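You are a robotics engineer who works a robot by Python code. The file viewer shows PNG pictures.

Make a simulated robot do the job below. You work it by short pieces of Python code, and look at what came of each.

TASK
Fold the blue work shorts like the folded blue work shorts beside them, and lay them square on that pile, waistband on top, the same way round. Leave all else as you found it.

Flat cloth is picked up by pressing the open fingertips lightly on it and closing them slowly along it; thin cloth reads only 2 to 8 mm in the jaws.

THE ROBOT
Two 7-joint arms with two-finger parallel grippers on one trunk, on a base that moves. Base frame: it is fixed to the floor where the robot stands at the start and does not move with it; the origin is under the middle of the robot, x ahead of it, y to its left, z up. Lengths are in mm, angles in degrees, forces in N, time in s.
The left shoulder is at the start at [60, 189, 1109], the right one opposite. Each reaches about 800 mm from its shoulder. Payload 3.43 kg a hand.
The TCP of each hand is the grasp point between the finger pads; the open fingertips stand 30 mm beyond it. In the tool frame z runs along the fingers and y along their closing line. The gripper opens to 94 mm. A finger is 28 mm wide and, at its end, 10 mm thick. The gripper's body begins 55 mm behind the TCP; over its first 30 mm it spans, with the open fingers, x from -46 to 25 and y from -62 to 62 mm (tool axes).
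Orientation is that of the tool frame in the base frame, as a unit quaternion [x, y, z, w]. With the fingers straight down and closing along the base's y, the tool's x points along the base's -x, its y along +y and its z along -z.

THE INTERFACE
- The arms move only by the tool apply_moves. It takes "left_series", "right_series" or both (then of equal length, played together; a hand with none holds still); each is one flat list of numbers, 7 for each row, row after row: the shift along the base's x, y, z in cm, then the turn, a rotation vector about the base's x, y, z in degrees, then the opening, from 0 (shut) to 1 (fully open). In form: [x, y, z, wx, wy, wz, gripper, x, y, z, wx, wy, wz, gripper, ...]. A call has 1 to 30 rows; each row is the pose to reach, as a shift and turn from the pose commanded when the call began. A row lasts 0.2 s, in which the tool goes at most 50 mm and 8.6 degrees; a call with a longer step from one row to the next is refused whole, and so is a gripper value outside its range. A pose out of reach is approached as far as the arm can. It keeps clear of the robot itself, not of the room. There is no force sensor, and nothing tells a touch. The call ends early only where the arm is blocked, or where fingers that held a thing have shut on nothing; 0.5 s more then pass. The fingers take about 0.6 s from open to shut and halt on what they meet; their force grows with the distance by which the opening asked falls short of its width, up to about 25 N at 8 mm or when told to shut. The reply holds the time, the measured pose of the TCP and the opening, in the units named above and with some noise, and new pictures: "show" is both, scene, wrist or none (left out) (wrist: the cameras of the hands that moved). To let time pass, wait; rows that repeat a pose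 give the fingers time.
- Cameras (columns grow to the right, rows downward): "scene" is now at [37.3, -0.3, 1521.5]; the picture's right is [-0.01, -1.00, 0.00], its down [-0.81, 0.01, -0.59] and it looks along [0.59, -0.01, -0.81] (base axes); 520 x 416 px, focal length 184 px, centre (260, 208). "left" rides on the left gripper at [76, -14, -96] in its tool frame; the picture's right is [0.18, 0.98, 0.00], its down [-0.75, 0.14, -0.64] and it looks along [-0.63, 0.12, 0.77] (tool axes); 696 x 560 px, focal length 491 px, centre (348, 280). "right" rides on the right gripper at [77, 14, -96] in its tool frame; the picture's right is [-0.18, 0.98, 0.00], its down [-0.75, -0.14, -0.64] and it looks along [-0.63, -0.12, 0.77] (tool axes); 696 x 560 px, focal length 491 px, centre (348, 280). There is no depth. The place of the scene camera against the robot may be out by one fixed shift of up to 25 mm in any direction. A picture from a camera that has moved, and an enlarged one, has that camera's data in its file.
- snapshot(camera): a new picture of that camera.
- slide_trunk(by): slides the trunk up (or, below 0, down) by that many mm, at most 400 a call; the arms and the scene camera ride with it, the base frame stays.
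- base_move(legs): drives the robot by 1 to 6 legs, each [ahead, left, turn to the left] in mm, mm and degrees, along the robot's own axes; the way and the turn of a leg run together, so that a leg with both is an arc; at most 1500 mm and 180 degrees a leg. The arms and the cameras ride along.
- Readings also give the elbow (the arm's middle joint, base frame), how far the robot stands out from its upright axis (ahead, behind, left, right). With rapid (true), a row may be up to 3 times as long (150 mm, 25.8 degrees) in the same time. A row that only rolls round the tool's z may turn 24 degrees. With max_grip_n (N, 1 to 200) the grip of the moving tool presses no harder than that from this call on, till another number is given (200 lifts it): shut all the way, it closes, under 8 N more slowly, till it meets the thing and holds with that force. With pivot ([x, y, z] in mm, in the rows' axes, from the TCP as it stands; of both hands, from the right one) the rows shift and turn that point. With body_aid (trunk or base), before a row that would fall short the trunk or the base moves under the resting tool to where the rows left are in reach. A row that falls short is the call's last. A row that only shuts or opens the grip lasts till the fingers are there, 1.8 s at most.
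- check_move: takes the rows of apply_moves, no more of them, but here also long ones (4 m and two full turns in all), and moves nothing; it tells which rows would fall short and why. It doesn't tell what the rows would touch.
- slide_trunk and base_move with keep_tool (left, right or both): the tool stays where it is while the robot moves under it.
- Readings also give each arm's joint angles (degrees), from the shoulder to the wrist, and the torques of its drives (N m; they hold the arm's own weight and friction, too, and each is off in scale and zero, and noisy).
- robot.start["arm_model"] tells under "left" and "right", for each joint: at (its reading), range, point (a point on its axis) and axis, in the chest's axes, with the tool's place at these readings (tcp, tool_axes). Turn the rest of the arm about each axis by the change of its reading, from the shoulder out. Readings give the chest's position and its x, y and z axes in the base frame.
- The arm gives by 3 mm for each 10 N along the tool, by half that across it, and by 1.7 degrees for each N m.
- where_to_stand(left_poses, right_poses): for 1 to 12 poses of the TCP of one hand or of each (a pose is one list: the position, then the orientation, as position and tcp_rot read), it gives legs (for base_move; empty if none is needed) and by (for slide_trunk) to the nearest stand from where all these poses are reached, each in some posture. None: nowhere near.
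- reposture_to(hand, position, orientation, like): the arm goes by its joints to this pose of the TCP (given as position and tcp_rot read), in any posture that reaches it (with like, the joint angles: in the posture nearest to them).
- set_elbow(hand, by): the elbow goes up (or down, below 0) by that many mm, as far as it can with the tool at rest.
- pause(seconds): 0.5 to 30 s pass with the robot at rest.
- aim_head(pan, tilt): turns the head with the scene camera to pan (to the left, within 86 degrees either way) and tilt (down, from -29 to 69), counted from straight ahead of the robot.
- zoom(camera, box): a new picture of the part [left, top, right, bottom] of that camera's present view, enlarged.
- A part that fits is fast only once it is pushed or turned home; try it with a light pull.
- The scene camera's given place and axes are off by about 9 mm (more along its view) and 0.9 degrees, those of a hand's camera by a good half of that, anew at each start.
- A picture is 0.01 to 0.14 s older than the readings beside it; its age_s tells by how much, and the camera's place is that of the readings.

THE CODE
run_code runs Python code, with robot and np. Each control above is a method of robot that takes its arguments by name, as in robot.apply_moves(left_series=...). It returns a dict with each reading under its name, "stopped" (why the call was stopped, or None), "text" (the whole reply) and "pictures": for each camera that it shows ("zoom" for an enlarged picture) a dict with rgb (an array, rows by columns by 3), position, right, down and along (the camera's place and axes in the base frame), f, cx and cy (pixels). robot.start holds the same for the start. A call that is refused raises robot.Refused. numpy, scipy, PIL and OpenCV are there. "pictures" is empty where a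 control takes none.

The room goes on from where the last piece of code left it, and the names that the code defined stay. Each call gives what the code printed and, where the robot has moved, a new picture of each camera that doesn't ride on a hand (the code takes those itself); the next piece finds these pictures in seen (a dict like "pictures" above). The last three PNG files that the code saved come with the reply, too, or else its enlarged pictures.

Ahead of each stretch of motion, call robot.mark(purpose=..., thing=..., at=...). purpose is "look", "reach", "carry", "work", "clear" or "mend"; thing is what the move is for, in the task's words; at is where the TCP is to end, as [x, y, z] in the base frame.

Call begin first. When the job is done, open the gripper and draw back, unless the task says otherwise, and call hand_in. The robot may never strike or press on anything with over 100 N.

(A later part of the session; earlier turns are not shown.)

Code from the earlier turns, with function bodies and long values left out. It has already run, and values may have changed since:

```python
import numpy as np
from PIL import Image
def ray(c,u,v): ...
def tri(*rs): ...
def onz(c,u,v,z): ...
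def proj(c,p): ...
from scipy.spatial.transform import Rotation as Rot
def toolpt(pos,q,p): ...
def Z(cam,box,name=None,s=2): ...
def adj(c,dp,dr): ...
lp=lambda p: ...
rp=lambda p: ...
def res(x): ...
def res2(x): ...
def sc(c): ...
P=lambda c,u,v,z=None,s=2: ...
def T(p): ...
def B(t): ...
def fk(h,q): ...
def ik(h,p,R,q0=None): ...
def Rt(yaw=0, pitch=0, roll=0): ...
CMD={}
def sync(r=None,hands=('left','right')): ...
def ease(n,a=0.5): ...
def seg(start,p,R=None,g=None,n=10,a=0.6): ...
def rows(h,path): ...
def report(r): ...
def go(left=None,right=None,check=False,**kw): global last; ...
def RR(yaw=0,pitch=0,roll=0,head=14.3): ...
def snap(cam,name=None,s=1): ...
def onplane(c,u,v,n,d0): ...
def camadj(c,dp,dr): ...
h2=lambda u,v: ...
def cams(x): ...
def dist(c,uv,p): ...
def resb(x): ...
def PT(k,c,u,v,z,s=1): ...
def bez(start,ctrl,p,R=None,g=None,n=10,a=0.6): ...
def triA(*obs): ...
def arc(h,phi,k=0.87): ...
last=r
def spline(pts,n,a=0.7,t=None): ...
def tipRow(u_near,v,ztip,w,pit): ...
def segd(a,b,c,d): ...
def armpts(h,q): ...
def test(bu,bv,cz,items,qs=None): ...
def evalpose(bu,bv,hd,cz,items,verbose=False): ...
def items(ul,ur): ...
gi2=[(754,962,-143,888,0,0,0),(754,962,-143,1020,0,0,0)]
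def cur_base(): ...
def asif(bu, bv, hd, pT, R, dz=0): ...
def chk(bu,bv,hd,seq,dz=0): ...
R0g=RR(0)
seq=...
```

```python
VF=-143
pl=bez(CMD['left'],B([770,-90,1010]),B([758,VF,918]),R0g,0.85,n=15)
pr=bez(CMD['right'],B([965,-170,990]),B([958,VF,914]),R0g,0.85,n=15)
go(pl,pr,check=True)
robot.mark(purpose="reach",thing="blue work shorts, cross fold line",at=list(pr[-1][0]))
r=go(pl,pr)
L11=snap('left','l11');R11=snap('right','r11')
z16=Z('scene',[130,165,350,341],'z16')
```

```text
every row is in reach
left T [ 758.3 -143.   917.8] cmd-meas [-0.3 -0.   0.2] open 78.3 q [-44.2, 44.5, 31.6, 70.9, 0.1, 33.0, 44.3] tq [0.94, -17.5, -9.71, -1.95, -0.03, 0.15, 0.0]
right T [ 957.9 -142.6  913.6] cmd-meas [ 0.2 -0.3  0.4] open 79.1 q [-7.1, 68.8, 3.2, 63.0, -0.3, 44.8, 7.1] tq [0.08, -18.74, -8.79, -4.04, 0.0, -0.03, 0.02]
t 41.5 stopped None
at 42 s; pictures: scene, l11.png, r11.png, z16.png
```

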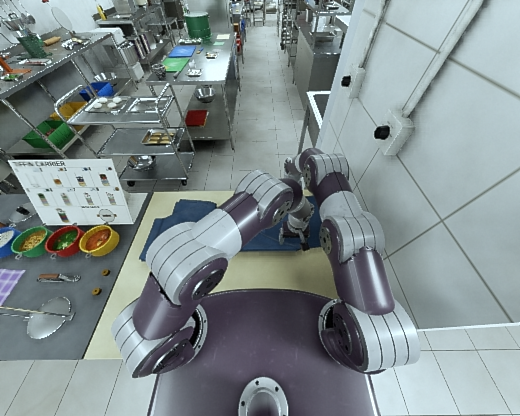

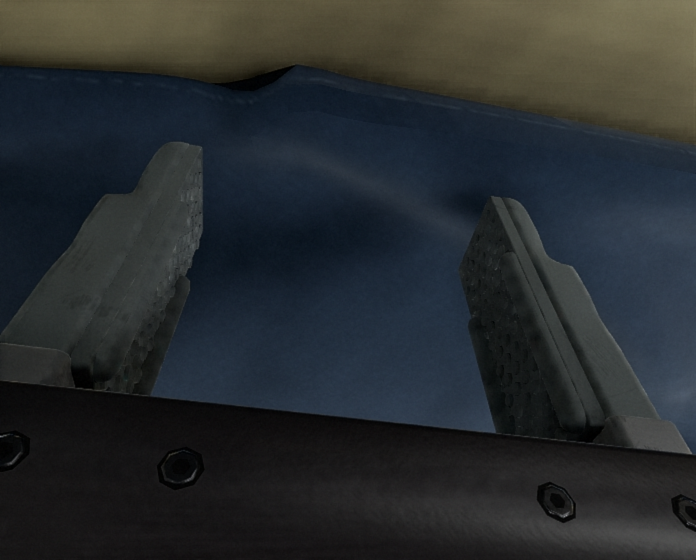

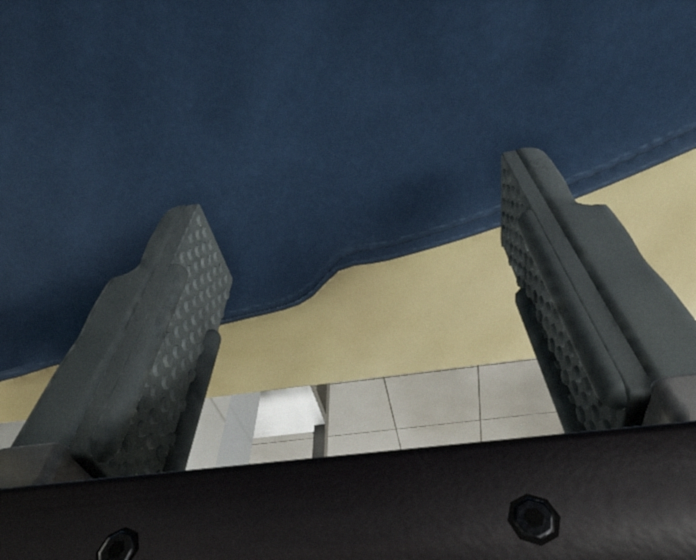

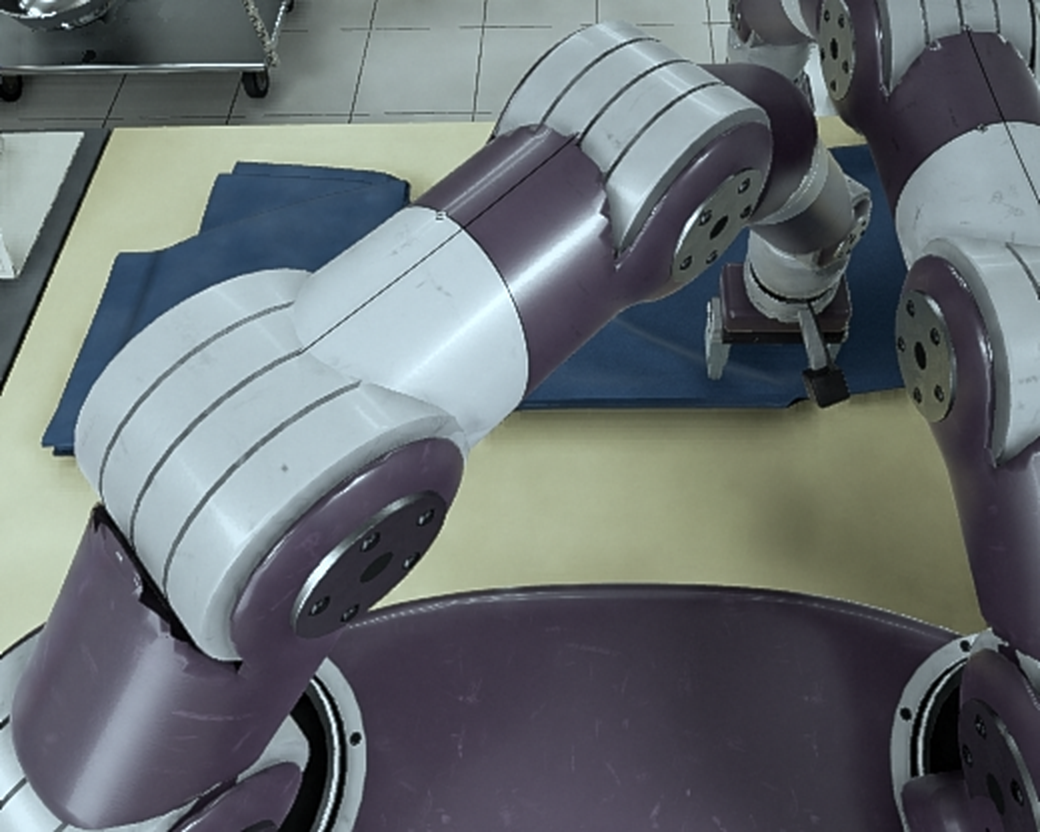

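```python
z17=Z('scene',[130,190,230,270],'z17')
for z in(890,900):
    print(z,[PT('S',z16,*uv,z,2) for uv in[(118,253),(42,444),(160,251),(237,162),(219,174),(408,182)]])
print('crotch L',PT('L',L11,298,66,868),'near edge',PT('L',L11,20,66,868),PT('L',L11,650,130,872))
print('far edge R',[PT('R',R11,*uv,860) for uv in[(340,270),(305,300),(230,322),(495,228),(690,150)]])
```

```text
890 [array([878.3, 477.6, 890. ]), array([686.2, 479.7, 890. ]), array([880.1, 437. , 890. ]), array([990.6, 388.6, 890. ]), array([974.8, 403.5, 890. ]), array([961.4, 204.5, 890. ])]
900 [array([871.8, 470.8, 900. ]), array([682.4, 472.9, 900. ]), array([873.6, 430.7, 900. ]), array([982.6, 383. , 900. ]), array([967. , 397.7, 900. ]), array([953.8, 201.4, 900. ])]
crotch L [ 727.  -161.3  868. ] near edge [ 741.1 -238.2  868. ] [725.  -56.1 872. ]
far edge R [array([ 999.1, -155.9,  860. ]), array([1012.1, -173.4,  860. ]), array([1018.7, -208.4,  860. ]), array([990.1, -96. , 860. ]), array([970.7, -33.7, 860. ])]
at 42 s; pictures: z17.png
```

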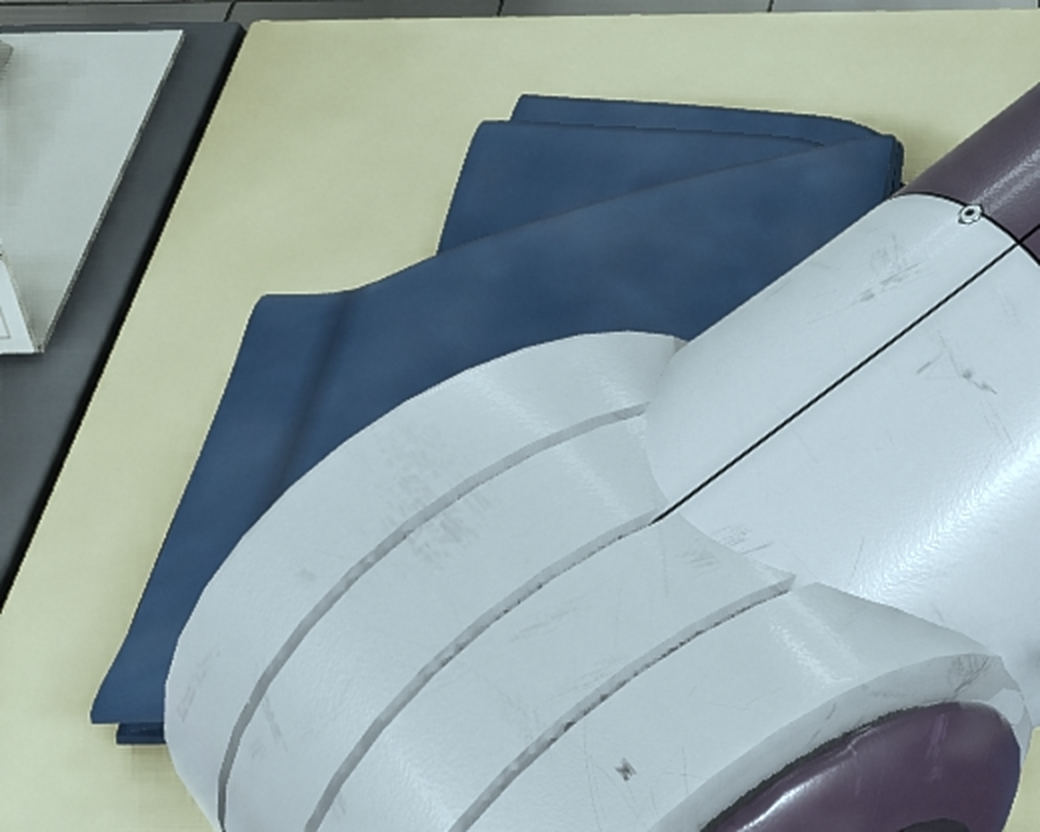

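```python
VF=-146
pl=seg(CMD['left'],B([760,VF,886]),n=5,a=0.8)
pr=seg(CMD['right'],B([958,VF,883]),n=5,a=0.8)
r=go(pl,pr)
L12=snap('left','l12');R12=snap('right','r12')
```

```text
left T [ 760.1 -145.8  888.2] cmd-meas [-0.1 -0.3 -2.2] open 78.3 q [-44.3, 48.6, 35.6, 63.4, 0.0, 32.3, 44.4] tq [0.5, -14.55, -7.95, -1.46, 0.07, -0.23, 0.0]
right T [ 958.4 -145.1  882.7] cmd-meas [-0.2 -1.   0.3] open 79.1 q [-6.7, 73.9, 3.8, 58.7, -0.2, 43.4, 6.7] tq [0.42, -17.5, -9.13, -3.64, -0.01, 0.02, -0.06]
t 43.6 stopped None
at 44 s; pictures: scene, l12.png, r12.png
```

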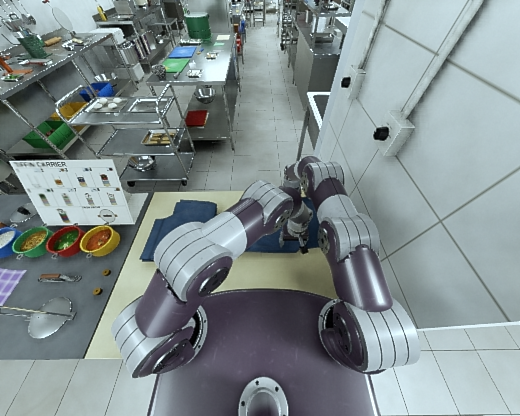

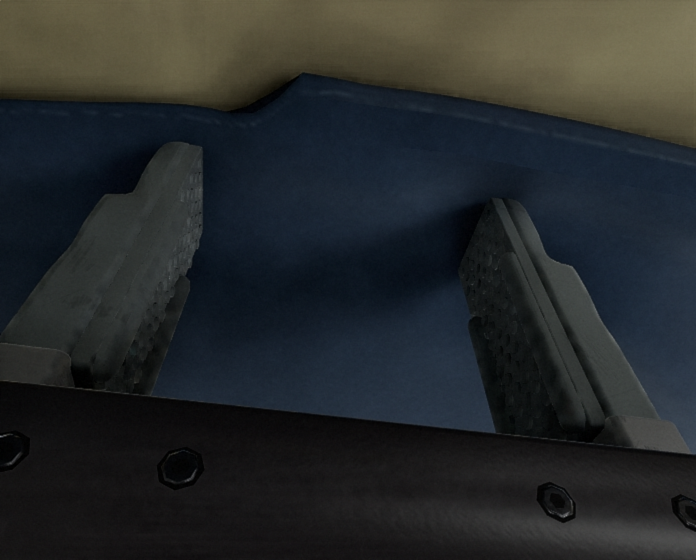

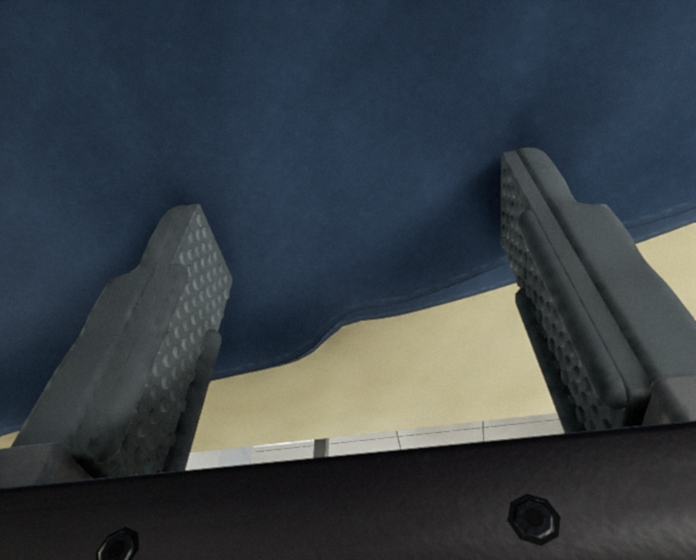

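```python
pl=seg(CMD['left'],B([760,VF,885.3]),n=2)
pr=seg(CMD['right'],B([958,VF,879.5]),n=2)
r=go(pl,pr)
```

```text
left T [ 760.1 -146.   888.1] cmd-meas [-0.1 -0.1 -2.8] open 78.3 q [-44.3, 48.7, 35.5, 63.3, 0.0, 32.4, 44.4] tq [0.1, -14.24, -8.31, -1.93, 0.05, -0.2, 0.09]
right T [ 958.1 -145.2  881.8] cmd-meas [ 0.1 -0.9 -2.3] open 79.1 q [-6.7, 74.0, 3.9, 58.5, -0.2, 43.3, 6.8] tq [0.57, -15.2, -7.15, -3.41, -0.15, -0.03, -0.03]
t 44.2 stopped None
at 44 s; pictures: scene
```

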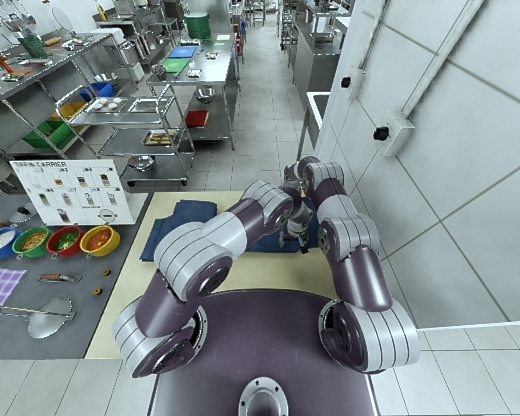

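```python
robot.mark(purpose="work",thing="blue work shorts, pinch the cross fold",at=list(CMD['right'][0]))
pl=seg(CMD['left'],CMD['left'][0],g=0,n=11,a=0);pl+=[pl[-1]]
pr=seg(CMD['right'],B([958,VF,879.2]),g=0,n=11,a=0);pr+=[pr[-1]]
r=go(pl,pr)
L13=snap('left','l13',1.5);R13=snap('right','r13',1.5)
z18=Z('scene',[220,180,350,284],'z18')
```

```text
left T [ 760.7 -147.3  888.6] cmd-meas [-1.   1.  -3.3] open 13.0 q [-44.6, 48.9, 35.3, 63.1, -0.8, 32.7, 45.4] tq [0.32, -13.61, -6.63, -0.67, 0.12, 0.0, 0.03]
right T [ 958.6 -145.6  882. ] cmd-meas [-0.5 -0.6 -2.8] open 13.8 q [-6.5, 74.1, 4.0, 58.4, 0.3, 43.3, 6.2] tq [0.33, -14.3, -5.93, -2.21, -0.04, 0.06, 0.01]
t 48.8 stopped None
at 49 s; pictures: scene, l13.png, r13.png, z18.png
```

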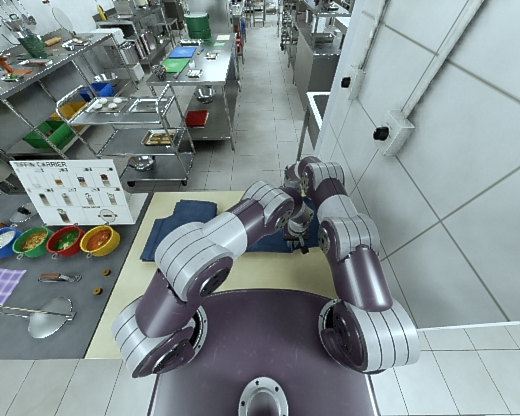

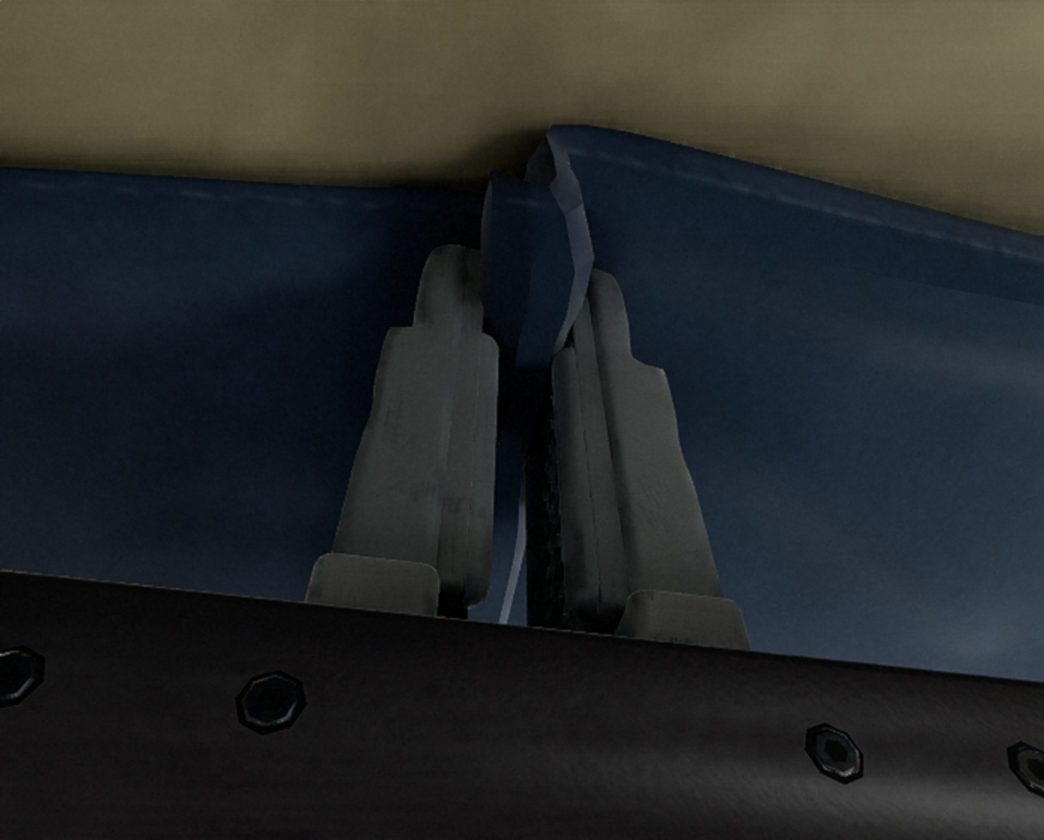

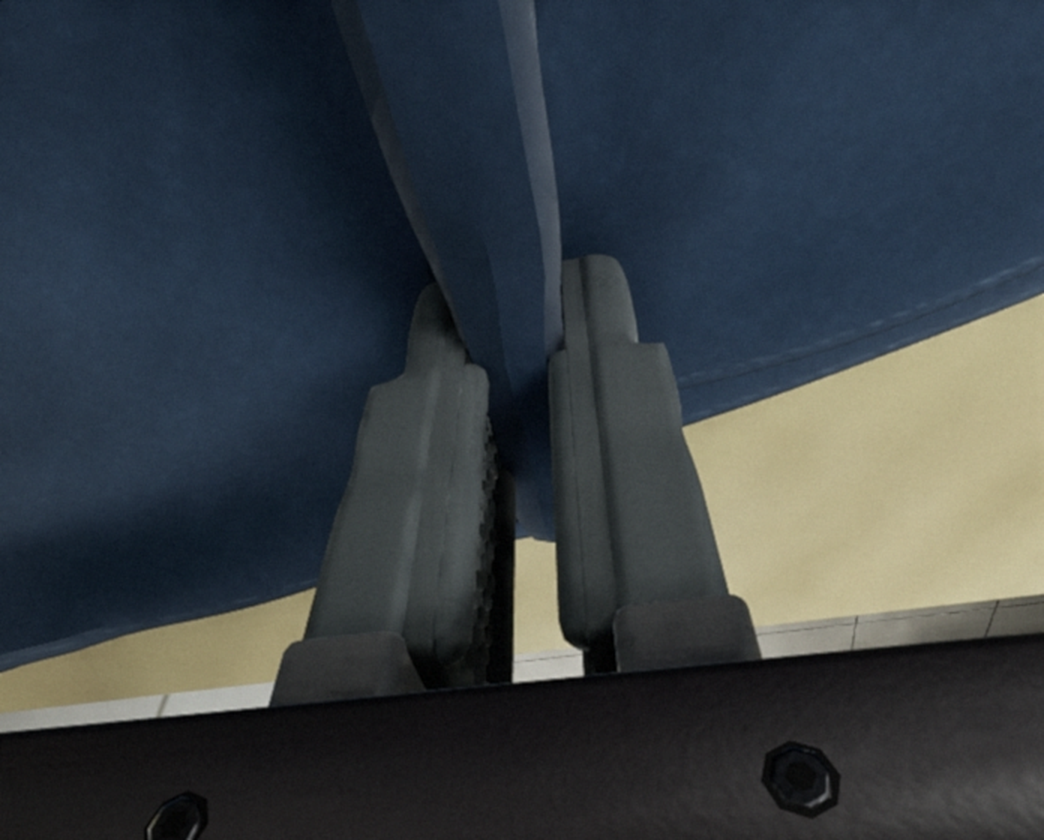

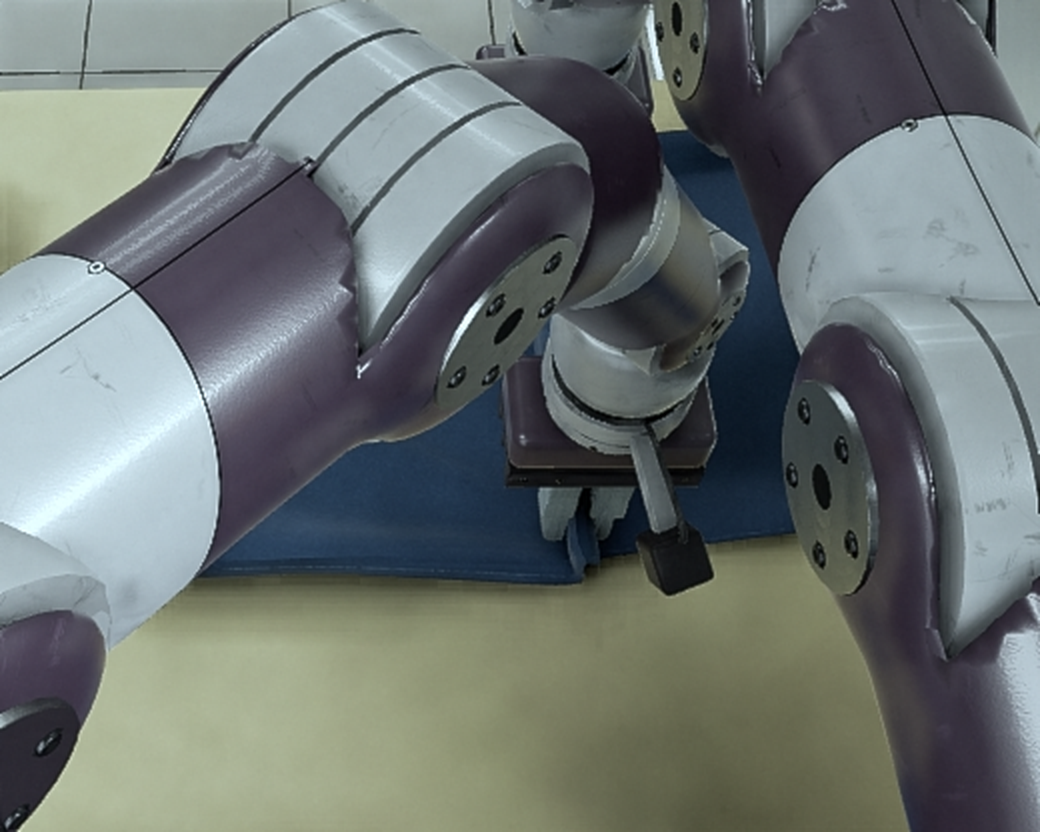

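```python
robot.mark(purpose="carry",thing="blue work shorts, lift at the cross fold",at=list(B([930,-130,1195])))
r=robot.slide_trunk(by=170);last=r
print(r['stopped'],r['chest position'],T(r['left_position']),T(r['right_position']),r['left_opening'],r['right_opening'])
sync(r);CMD['left'][2]=0;CMD['right'][2]=0
pl=bez(CMD['left'],B([760,VF,1150]),B([735,-125,1202]),R0g,n=8)
pr=bez(CMD['right'],B([958,VF,1146]),B([933,-125,1197]),R0g,n=8)
go(pl,pr,check=True)
if r['left_opening']>9 and r['right_opening']>9:
    r=go(pl,pr)
L14=snap('left','l14');R14=snap('right','r14')
z19=Z('scene',[150,170,370,346],'z19')
```

```text
None [369.6, 77.1, 1377.8] [ 761.1 -146.6 1054.8] [ 958.5 -146.4 1048.4] 11.3 13.2
every row is in reach
left T [ 734.  -124.2 1202.5] cmd-meas [ 1.2 -0.5 -0.5] open 11.3 q [-44.8, 22.1, 34.4, 81.2, -0.1, 42.1, 45.0] tq [0.55, -15.34, -10.04, -2.54, -0.06, 0.22, 0.02]
right T [ 932.3 -124.1 1198.1] cmd-meas [ 0.9 -0.7 -1.1] open 13.2 q [-9.6, 49.9, 3.9, 75.0, -0.5, 51.0, 9.8] tq [0.19, -17.0, -9.52, -5.36, -0.03, 0.08, -0.03]
t 56.8 stopped None
at 58 s; pictures: scene, l14.png, r14.png, z19.png
```

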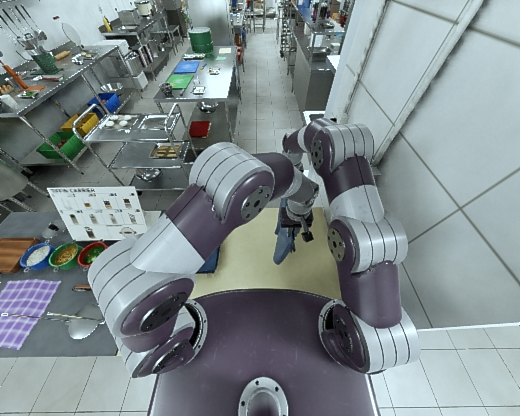

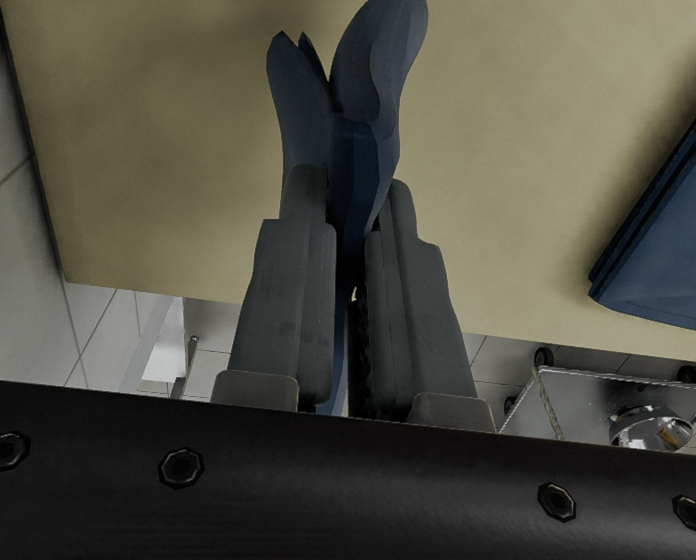

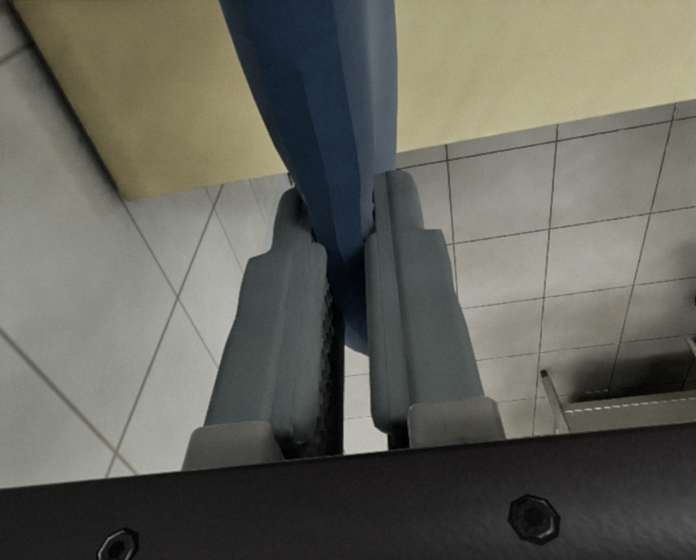

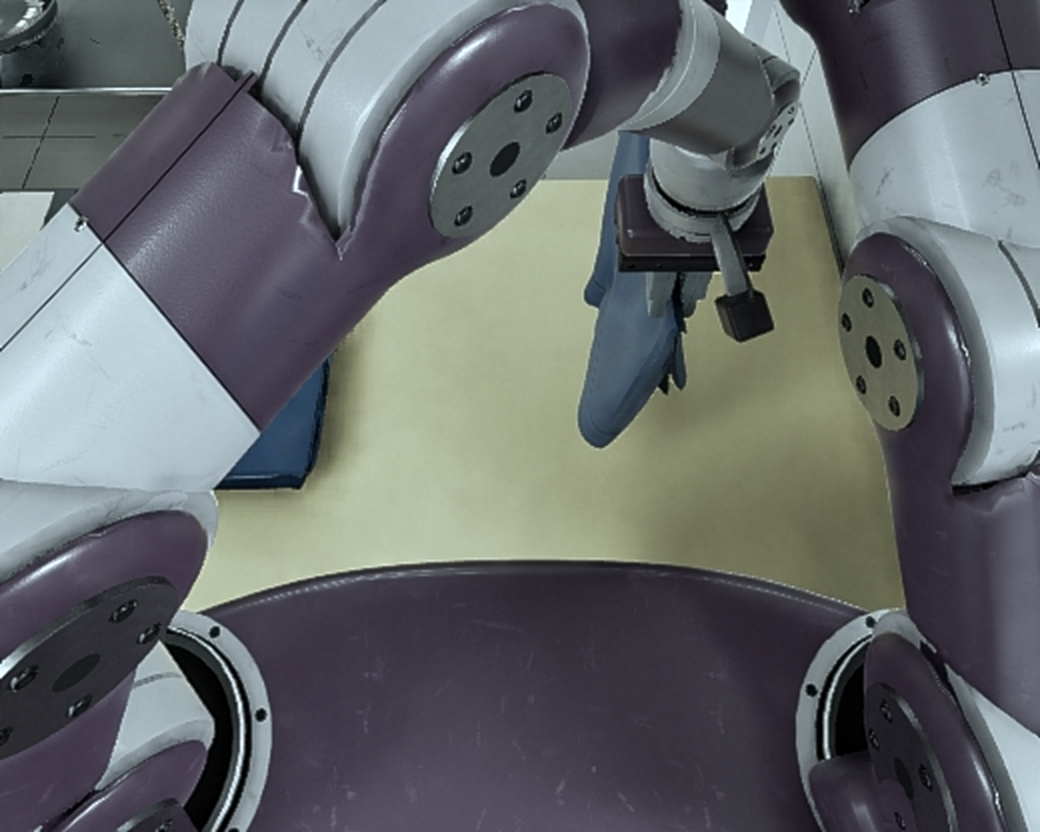

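```python
def tcp_from_tip(v,z,roll):
    t=np.radians(roll);return v-30*np.sin(t),z+30*np.cos(t)
TIP=[(500,1160,26),(518,1095,28),(445,1060,28),(385,1034,28),(320,984,29),(270,940,30),(243,924,30)]
def its(ul,ur): return [(ul,ur,*tcp_from_tip(v,z,ro),ro,0,0) for v,z,ro in TIP]
for bu,bv,hd in((410,150,20),(410,150,25),(410,140,30),(415,160,22)):
    print(bu,bv,hd,[evalpose(bu,bv,hd,cz,its(720,918)) for cz in(1340,1378,1410)])
evalpose(410,150,25,1378,its(720,918),True)
seq=[([720,100,1200],RR(0,0,5),[918,100,1200],RR(0,0,5)),([720,300,1200],RR(0,0,15),[918,300,1200],RR(0,0,15))]+[([a,v,z],RR(0,0,ro),[b,v,z],RR(0,0,ro)) for a,b,v,z,ro,_,_ in its(720,918)]
chk(410,150,25,seq)
```

```text
410 150 20 [(0, 132), (0, 135), (0, 136)]
410 150 25 [(0, 141), (0, 142), (0, 144)]
410 140 30 [(0, 147), (0, 149), (0, 151)]
415 160 22 [(0, 137), (0, 138), (0, 140)]
(np.float64(486.8488655963277), np.float64(1186.963821388975), 26) l 0 [-16, 15, 38, 100, -52, 33, 37] r 0 [-21, 60, 7, 56, 27, 41, 28] gap 161 (3, 3)
(np.float64(503.91585311642325), np.float64(1121.4884277857677), 28) l 0 [-15, 22, 49, 90, -65, 30, 50] r 0 [-22, 70, 7, 49, 32, 37, 24] gap 163 (3, 3)
(np.float64(430.91585311642325), np.float64(1086.4884277857677), 28) l 0 [-27, 26, 52, 87, -62, 32, 60] r 0 [-16, 59, 22, 58, 46, 29, 3] gap 159 (3, 2)
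(np.float64(370.91585311642325), np.float64(1060.4884277857677), 28) l 0 [-37, 32, 52, 82, -56, 33, 65] r 0 [-11, 53, 34, 60, 57, 27, -14] gap 152 (2, 1)
(np.float64(305.4557113926099), np.float64(1010.2385912141818), 29) l 0 [-48, 45, 49, 73, -50, 36, 69] r 0 [-3, 52, 47, 55, 67, 27, -33] gap 142 (2, 1)
(np.float64(255.0), np.float64(965.9807621135332), 30) l 0 [-55, 58, 43, 63, -43, 40, 69] r 0 [3, 56, 53, 49, 72, 29, -45] gap 145 (2, 1)
(np.float64(228.0), np.float64(949.9807621135332), 30) l 0 [-58, 64, 40, 59, -39, 42, 68] r 0 [7, 58, 55, 47, 72, 30, -49] gap 151 (2, 1)
every row is in reach
at 60 s; pictures: scene
```

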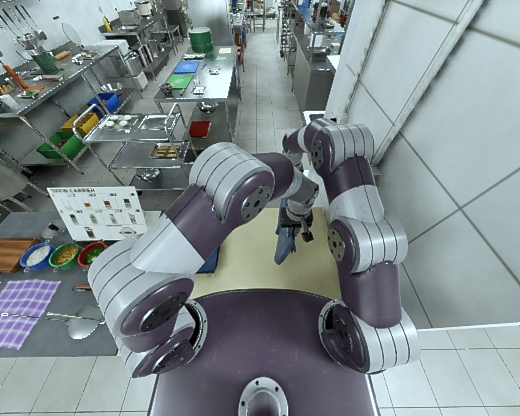

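```python
robot.mark(purpose="carry",thing="blue work shorts, to the pile",at=list(B([970,255,1198])))
r=robot.base_move(legs=[[67,153,22]]);last=r
print(r['stopped'],r['robot x, y, heading'],T(list(r['robot x, y, heading'][:2])+[0]),r['chest position'],T(r['left_position']),T(r['right_position']),r['left_opening'],r['right_opening'])
sync(r);CMD['left'][2]=0;CMD['right'][2]=0
L15=snap('left','l15');R15=snap('right','r15')
z20=Z('scene',[170,170,370,330],'z20')
```

```text
None [361.4, 239.2, 35.4] [409.3 142.5   0. ] [365.6, 239.9, 1378.8] [ 785.3  172.7 1202.4] [ 969.8  245.9 1197.9] 8.9 11.1
at 63 s; pictures: scene, l15.png, r15.png, z20.png
```

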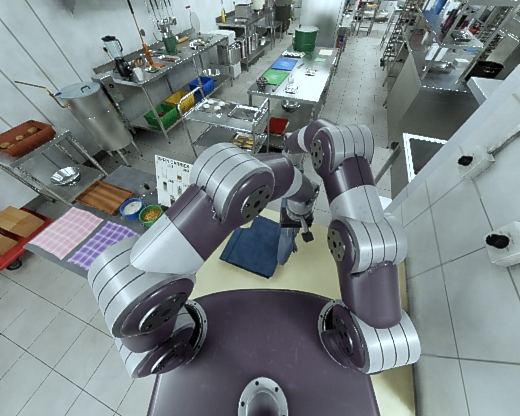

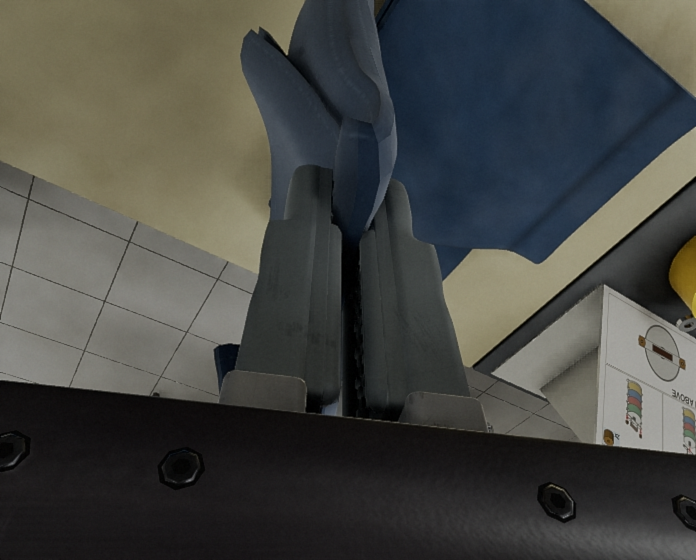

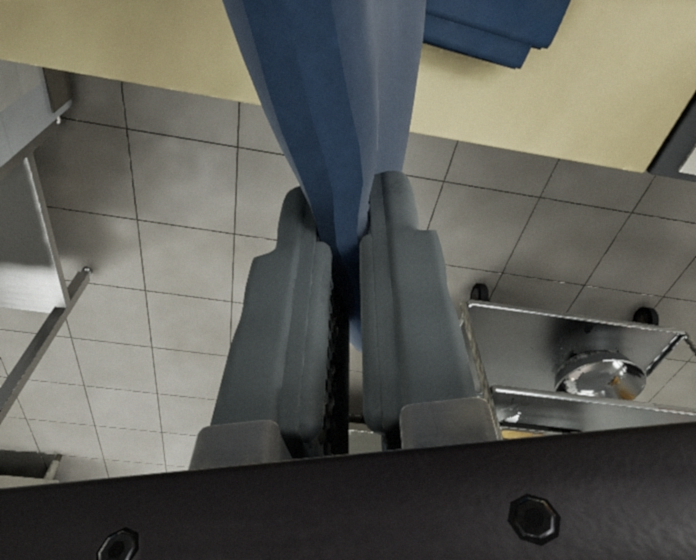

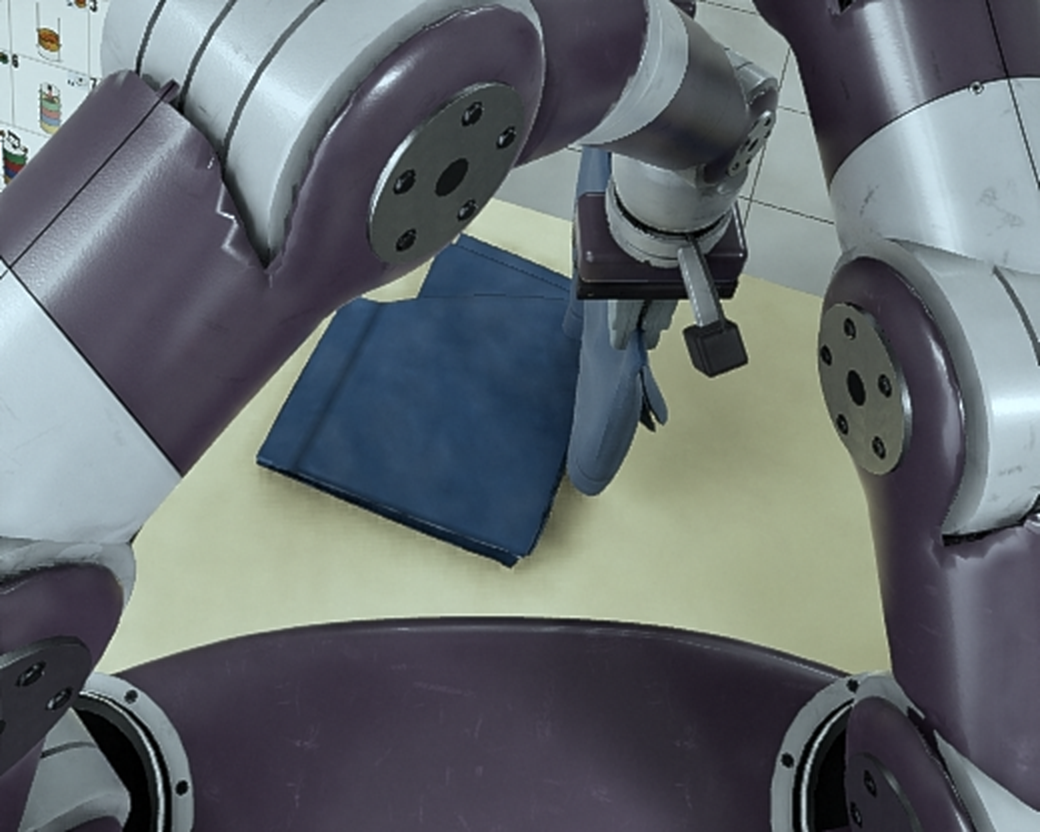

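```python
a=PT('S',z20,257,460,893,2);b=PT('S',z20,527,556,900,2);c=PT('S',z20,345,305,890,2)
print('pile',a,b,c,PT('L',L15,538,263,890))
du=float(np.clip((a[0]+b[0])/2-684,-8,8));dv=float(np.clip(((a[1]-478)+(b[1]-208))/2,-8,8));print(du,dv)
UM=819+du;HALF=99
def pair(um,vtip,ztip,yaw,roll,g=0):
    v,z=tcp_from_tip(vtip,ztip,roll);d=np.array([np.cos(np.radians(yaw)),np.sin(np.radians(yaw)),0])*HALF
    c=np.array([um,v,z]);R=RR(0,0,roll,head=14.3+yaw)
    return [B(c-d+[0,0,2.5]),R,g],[B(c+d-[0,0,2.5]),R,g]
tl,tr=T(CMD['left'][0]),T(CMD['right'][0]);mid=(tl+tr)/2;yaw0=np.degrees(np.arctan2(*(tr-tl)[[1,0]]))
way=[[mid[0],mid[1],mid[2]-30,yaw0,0],[850,330,1172,11,11],[UM+4,455,1166,2,22],[UM,508+dv,1140,0,27],[UM,512+dv,1105,0,28],[UM,490+dv,1082,0,28],[UM,465+dv,1071,0,28]]
W=spline(way,24,0.45,[0,130,270,370,440,500,545])
pl,pr=zip(*[pair(*w) for w in W])
robot.mark(purpose="carry",thing="blue work shorts, onto the pile",at=list(pr[-1][0]))
r=go(list(pl),list(pr))
L16=snap('left','l16');R16=snap('right','r16')
z21=Z('scene',[150,160,350,320],'z21')
```

```text
pile [679.2 473.7 893. ] [685.3 206.4 900. ] [861.6 468.7 890. ] [884.9 473.  890. ]
-1.7622264477666931 -2.987835596382297
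left T [ 718.5  448.7 1099.6] cmd-meas [-0.1 -0.8  0.4] open 8.6 q [-19.3, 16.2, 61.7, 85.0, -62.4, 31.6, 56.4] tq [0.84, -12.26, -8.59, -0.84, -0.19, 0.91, 0.01]
right T [ 916.6  448.6 1094.5] cmd-meas [-0.2 -0.7  0.5] open 10.8 q [-22.3, 66.8, 10.1, 58.0, 40.5, 31.2, 10.9] tq [0.31, -19.06, -10.23, -5.27, 0.3, -0.17, 0.01]
t 69.1 stopped None
at 70 s; pictures: scene, l16.png, r16.png, z21.png
```

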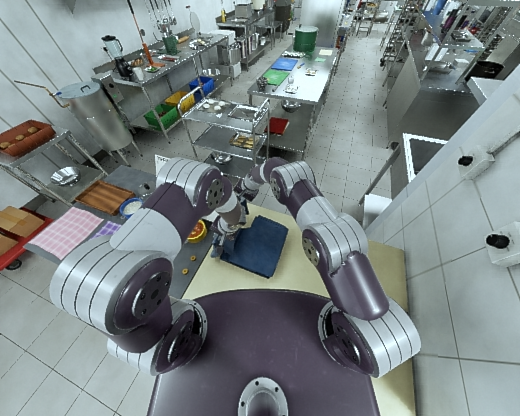

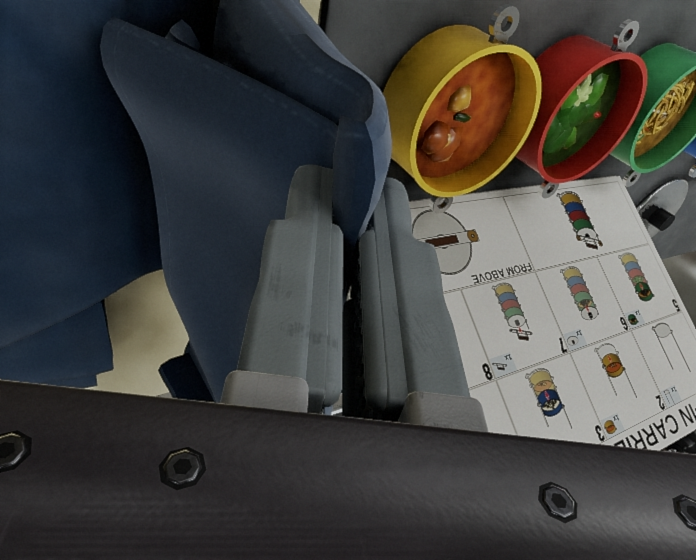

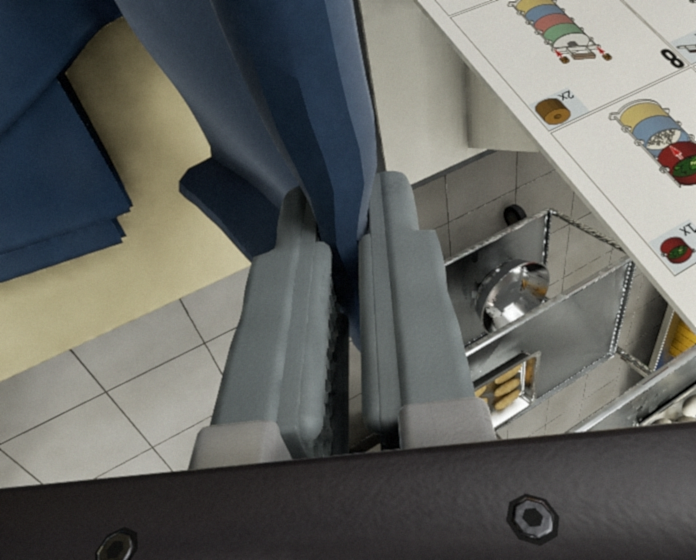

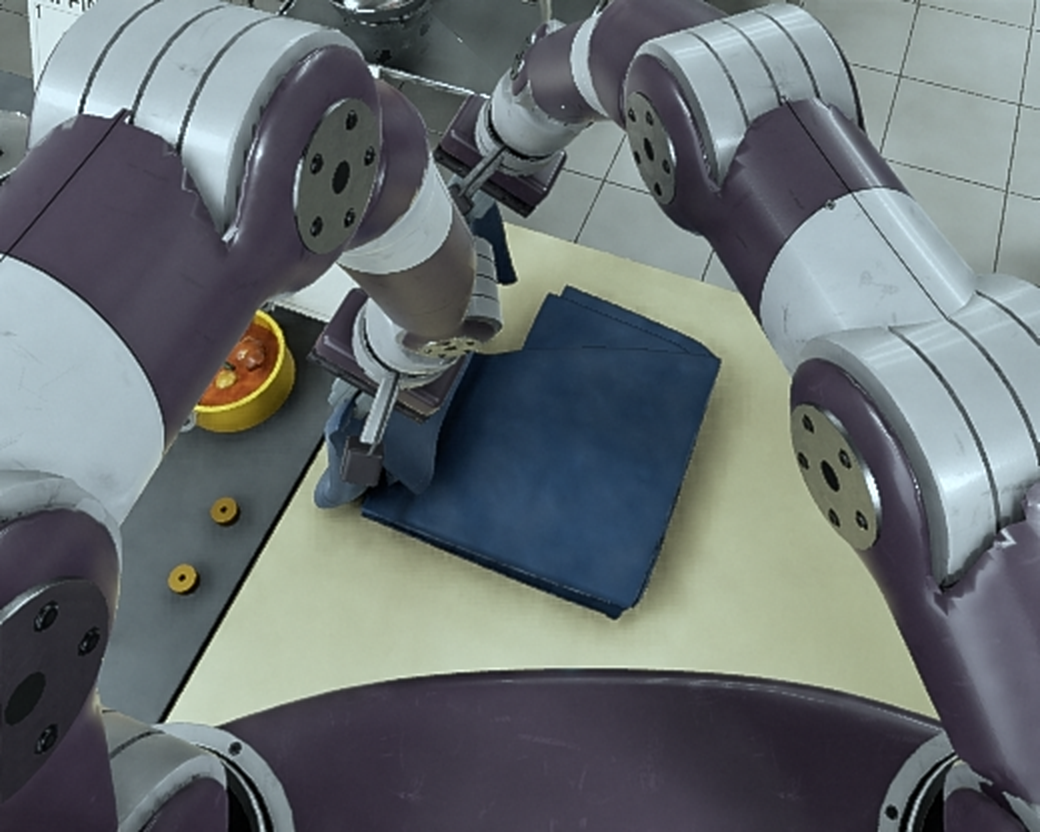

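```python
print('near hem',triA(('S',z21,h2(416,493)),('L',L16,(108,20))))
print('far hem',triA(('S',z21,h2(514,280)),('R',R16,(180,185)),('L',L16,(160,365))))
print('waist',PT('S',z21,322,506,858,2))
print('pile',PT('S',z21,363,512,893,2),PT('S',z21,634,605,900,2),PT('S',z21,720,360,900,2),PT('S',z21,567,286,890,2))
print('pile hem corner',triA(('S',z21,h2(567,286)),('R',R16,(123,243)),('R',R15,(521,68))),triA(('S',z21,h2(548,294)),('R',R16,(133,208)),('R',R15,(548,47))))
z22=Z('scene',[200,225,260,273],'z22')
```

```text
near hem (array([704.3, 419.9, 938.3]), array([3.7, 3.7]))
far hem (array([952.5, 429.5, 922.9]), array([4.3, 4.3, 2.8]))
waist [679.8 525.8 858. ]
pile [679.6 472.7 893. ] [688.4 205.6 900. ] [953.2 202.7 900. ] [988.6 386.3 890. ]
pile hem corner (array([984.3, 383.1, 898.6]), array([1.4, 1.4, 1.6])) (array([966.7, 397.8, 898.3]), array([1.9, 1.6, 1.3]))
at 70 s; pictures: z22.png
```

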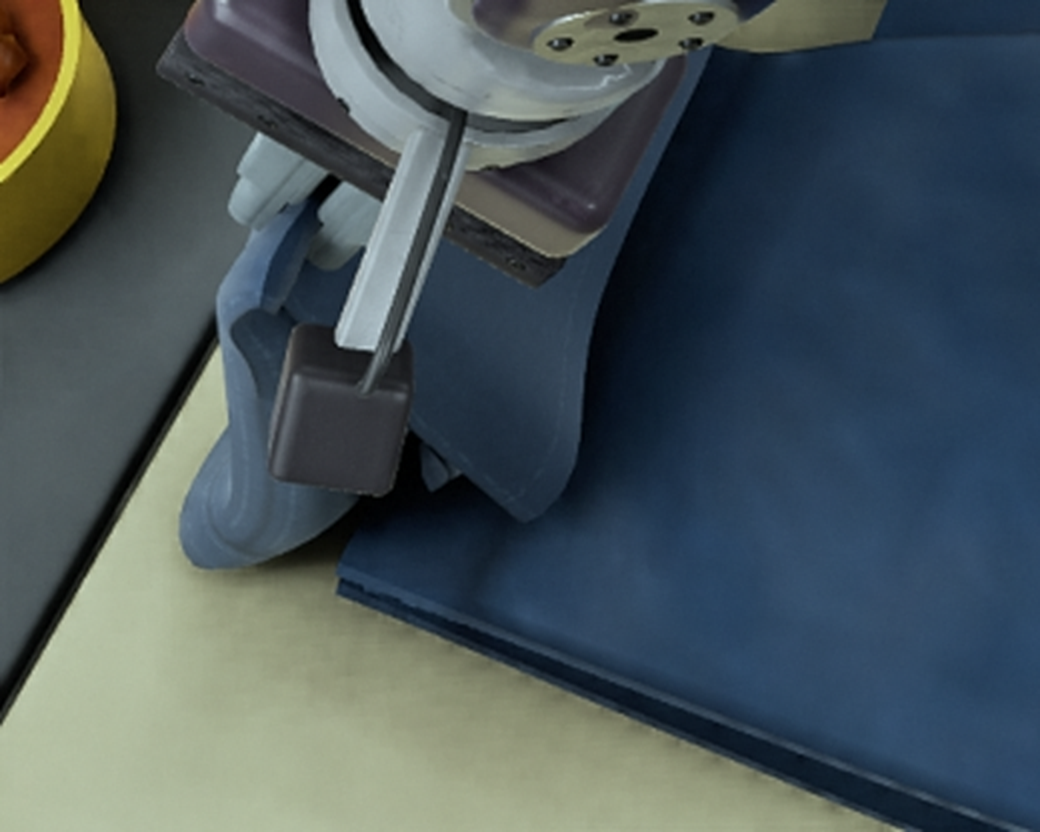

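```python
way=[[UM,462,1071,0,28],[UM,462,1050,0,28],[UM,455,1032,0,28],[UM,433,1024,0,28],[UM,403,1022,0,28],[UM,370,1016,0,28]]
W=spline(way,11,0.4,[0,21,40,63,93,127])
pl,pr=zip(*[pair(*w) for w in W])
r=go(list(pl),list(pr))
L17=snap('left','l17');R17=snap('right','r17')
z23=Z('scene',[190,195,300,283],'z23')
```

```text
left T [ 718.1  356.7 1044.4] cmd-meas [ 0.3 -0.7  0.6] open 8.6 q [-35.4, 27.5, 63.5, 75.4, -54.9, 33.3, 66.0] tq [1.07, -13.55, -7.39, 0.25, -0.09, 0.78, 0.01]
right T [ 916.2  356.1 1039.8] cmd-meas [ 0.1 -0.2  0.2] open 10.8 q [-14.1, 58.8, 27.6, 62.8, 60.7, 26.0, -19.3] tq [0.66, -17.53, -8.74, -3.87, 0.22, 0.16, 0.05]
t 72.6 stopped None
at 74 s; pictures: scene, l17.png, r17.png, z23.png
```

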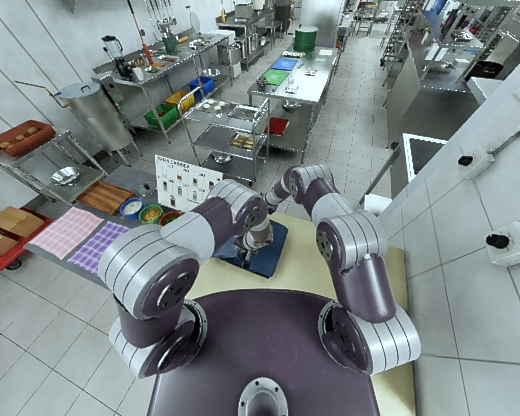

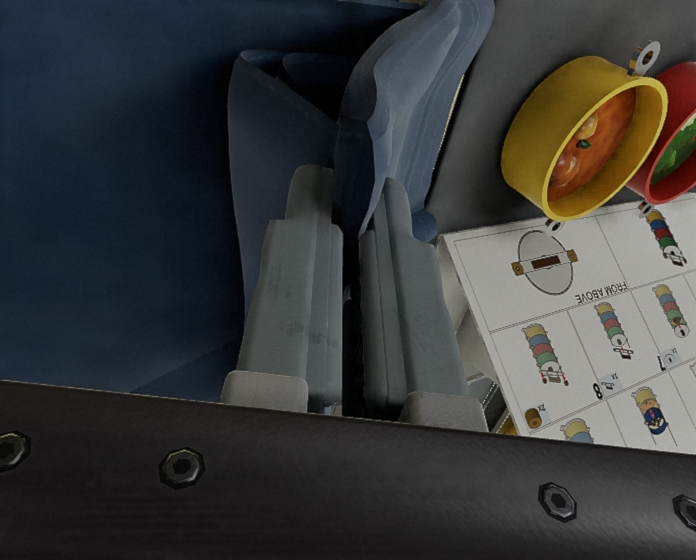

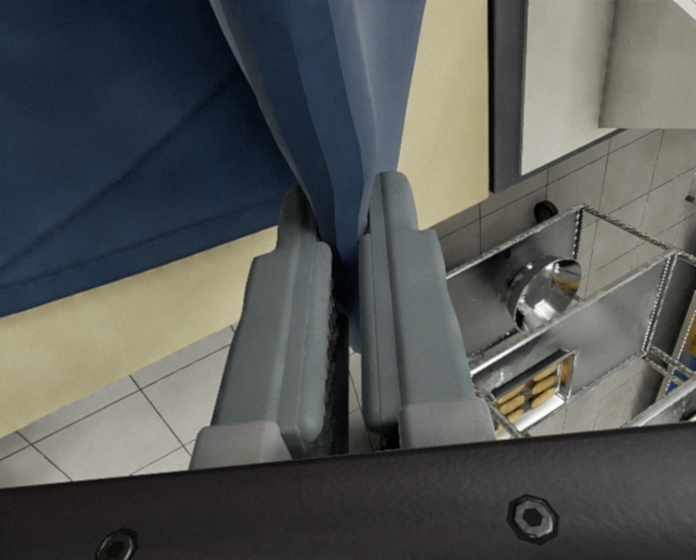

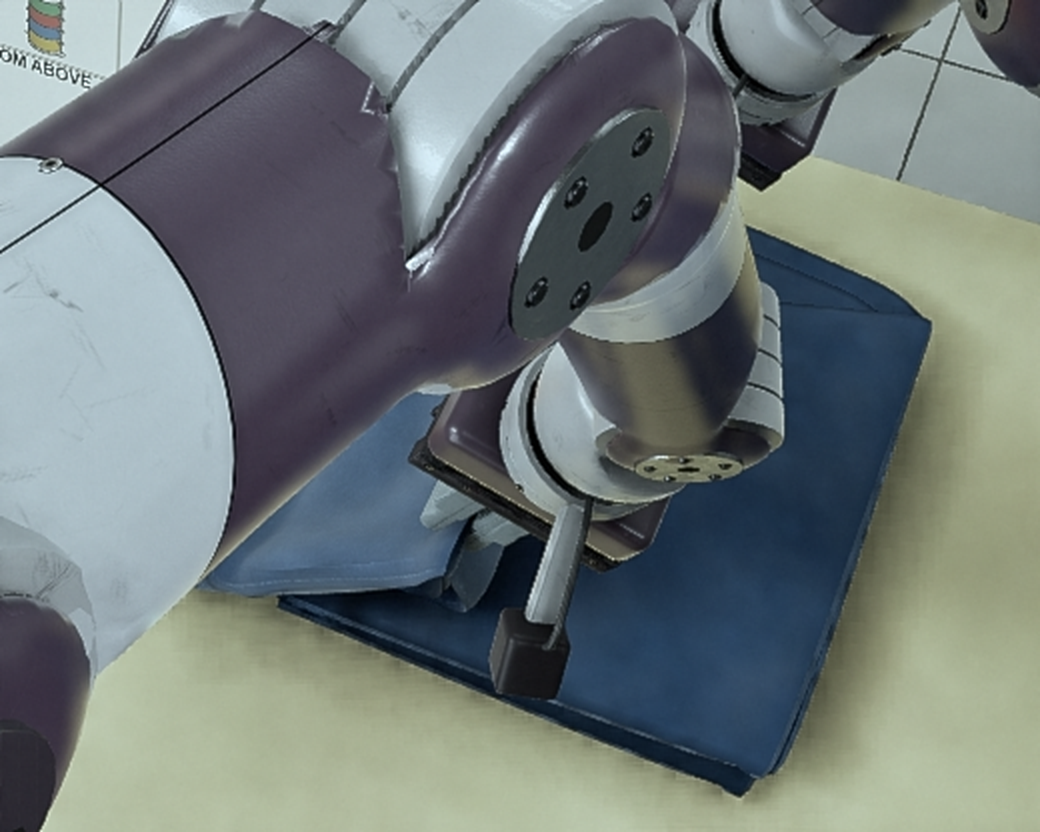

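```python
c=Z('left',[200,0,420,177],None)
im=c['rgb'].astype(float);im=255*(im/255)**0.55
Image.fromarray(np.clip(im,0,255).astype('uint8')).resize((1044,840),Image.LANCZOS).save('lz.png')
c2=Z('scene',[222,242,254,268],None)
im=c2['rgb'].astype(float);im=255*(im/255)**0.6
Image.fromarray(np.clip(im,0,255).astype('uint8')).resize((1040,832),Image.LANCZOS).save('sz.png')
print(PT('L',L17,240,52,905),PT('L',L17,285,55,905),PT('L',L17,330,55,902),PT('S',z23,462,610,905,2))
```

```text
[711.1 376.1 905. ] [711.5 397.1 905. ] [711.5 421.5 902. ] [704.8 379.6 905. ]
at 74 s; pictures: lz.png, sz.png
```

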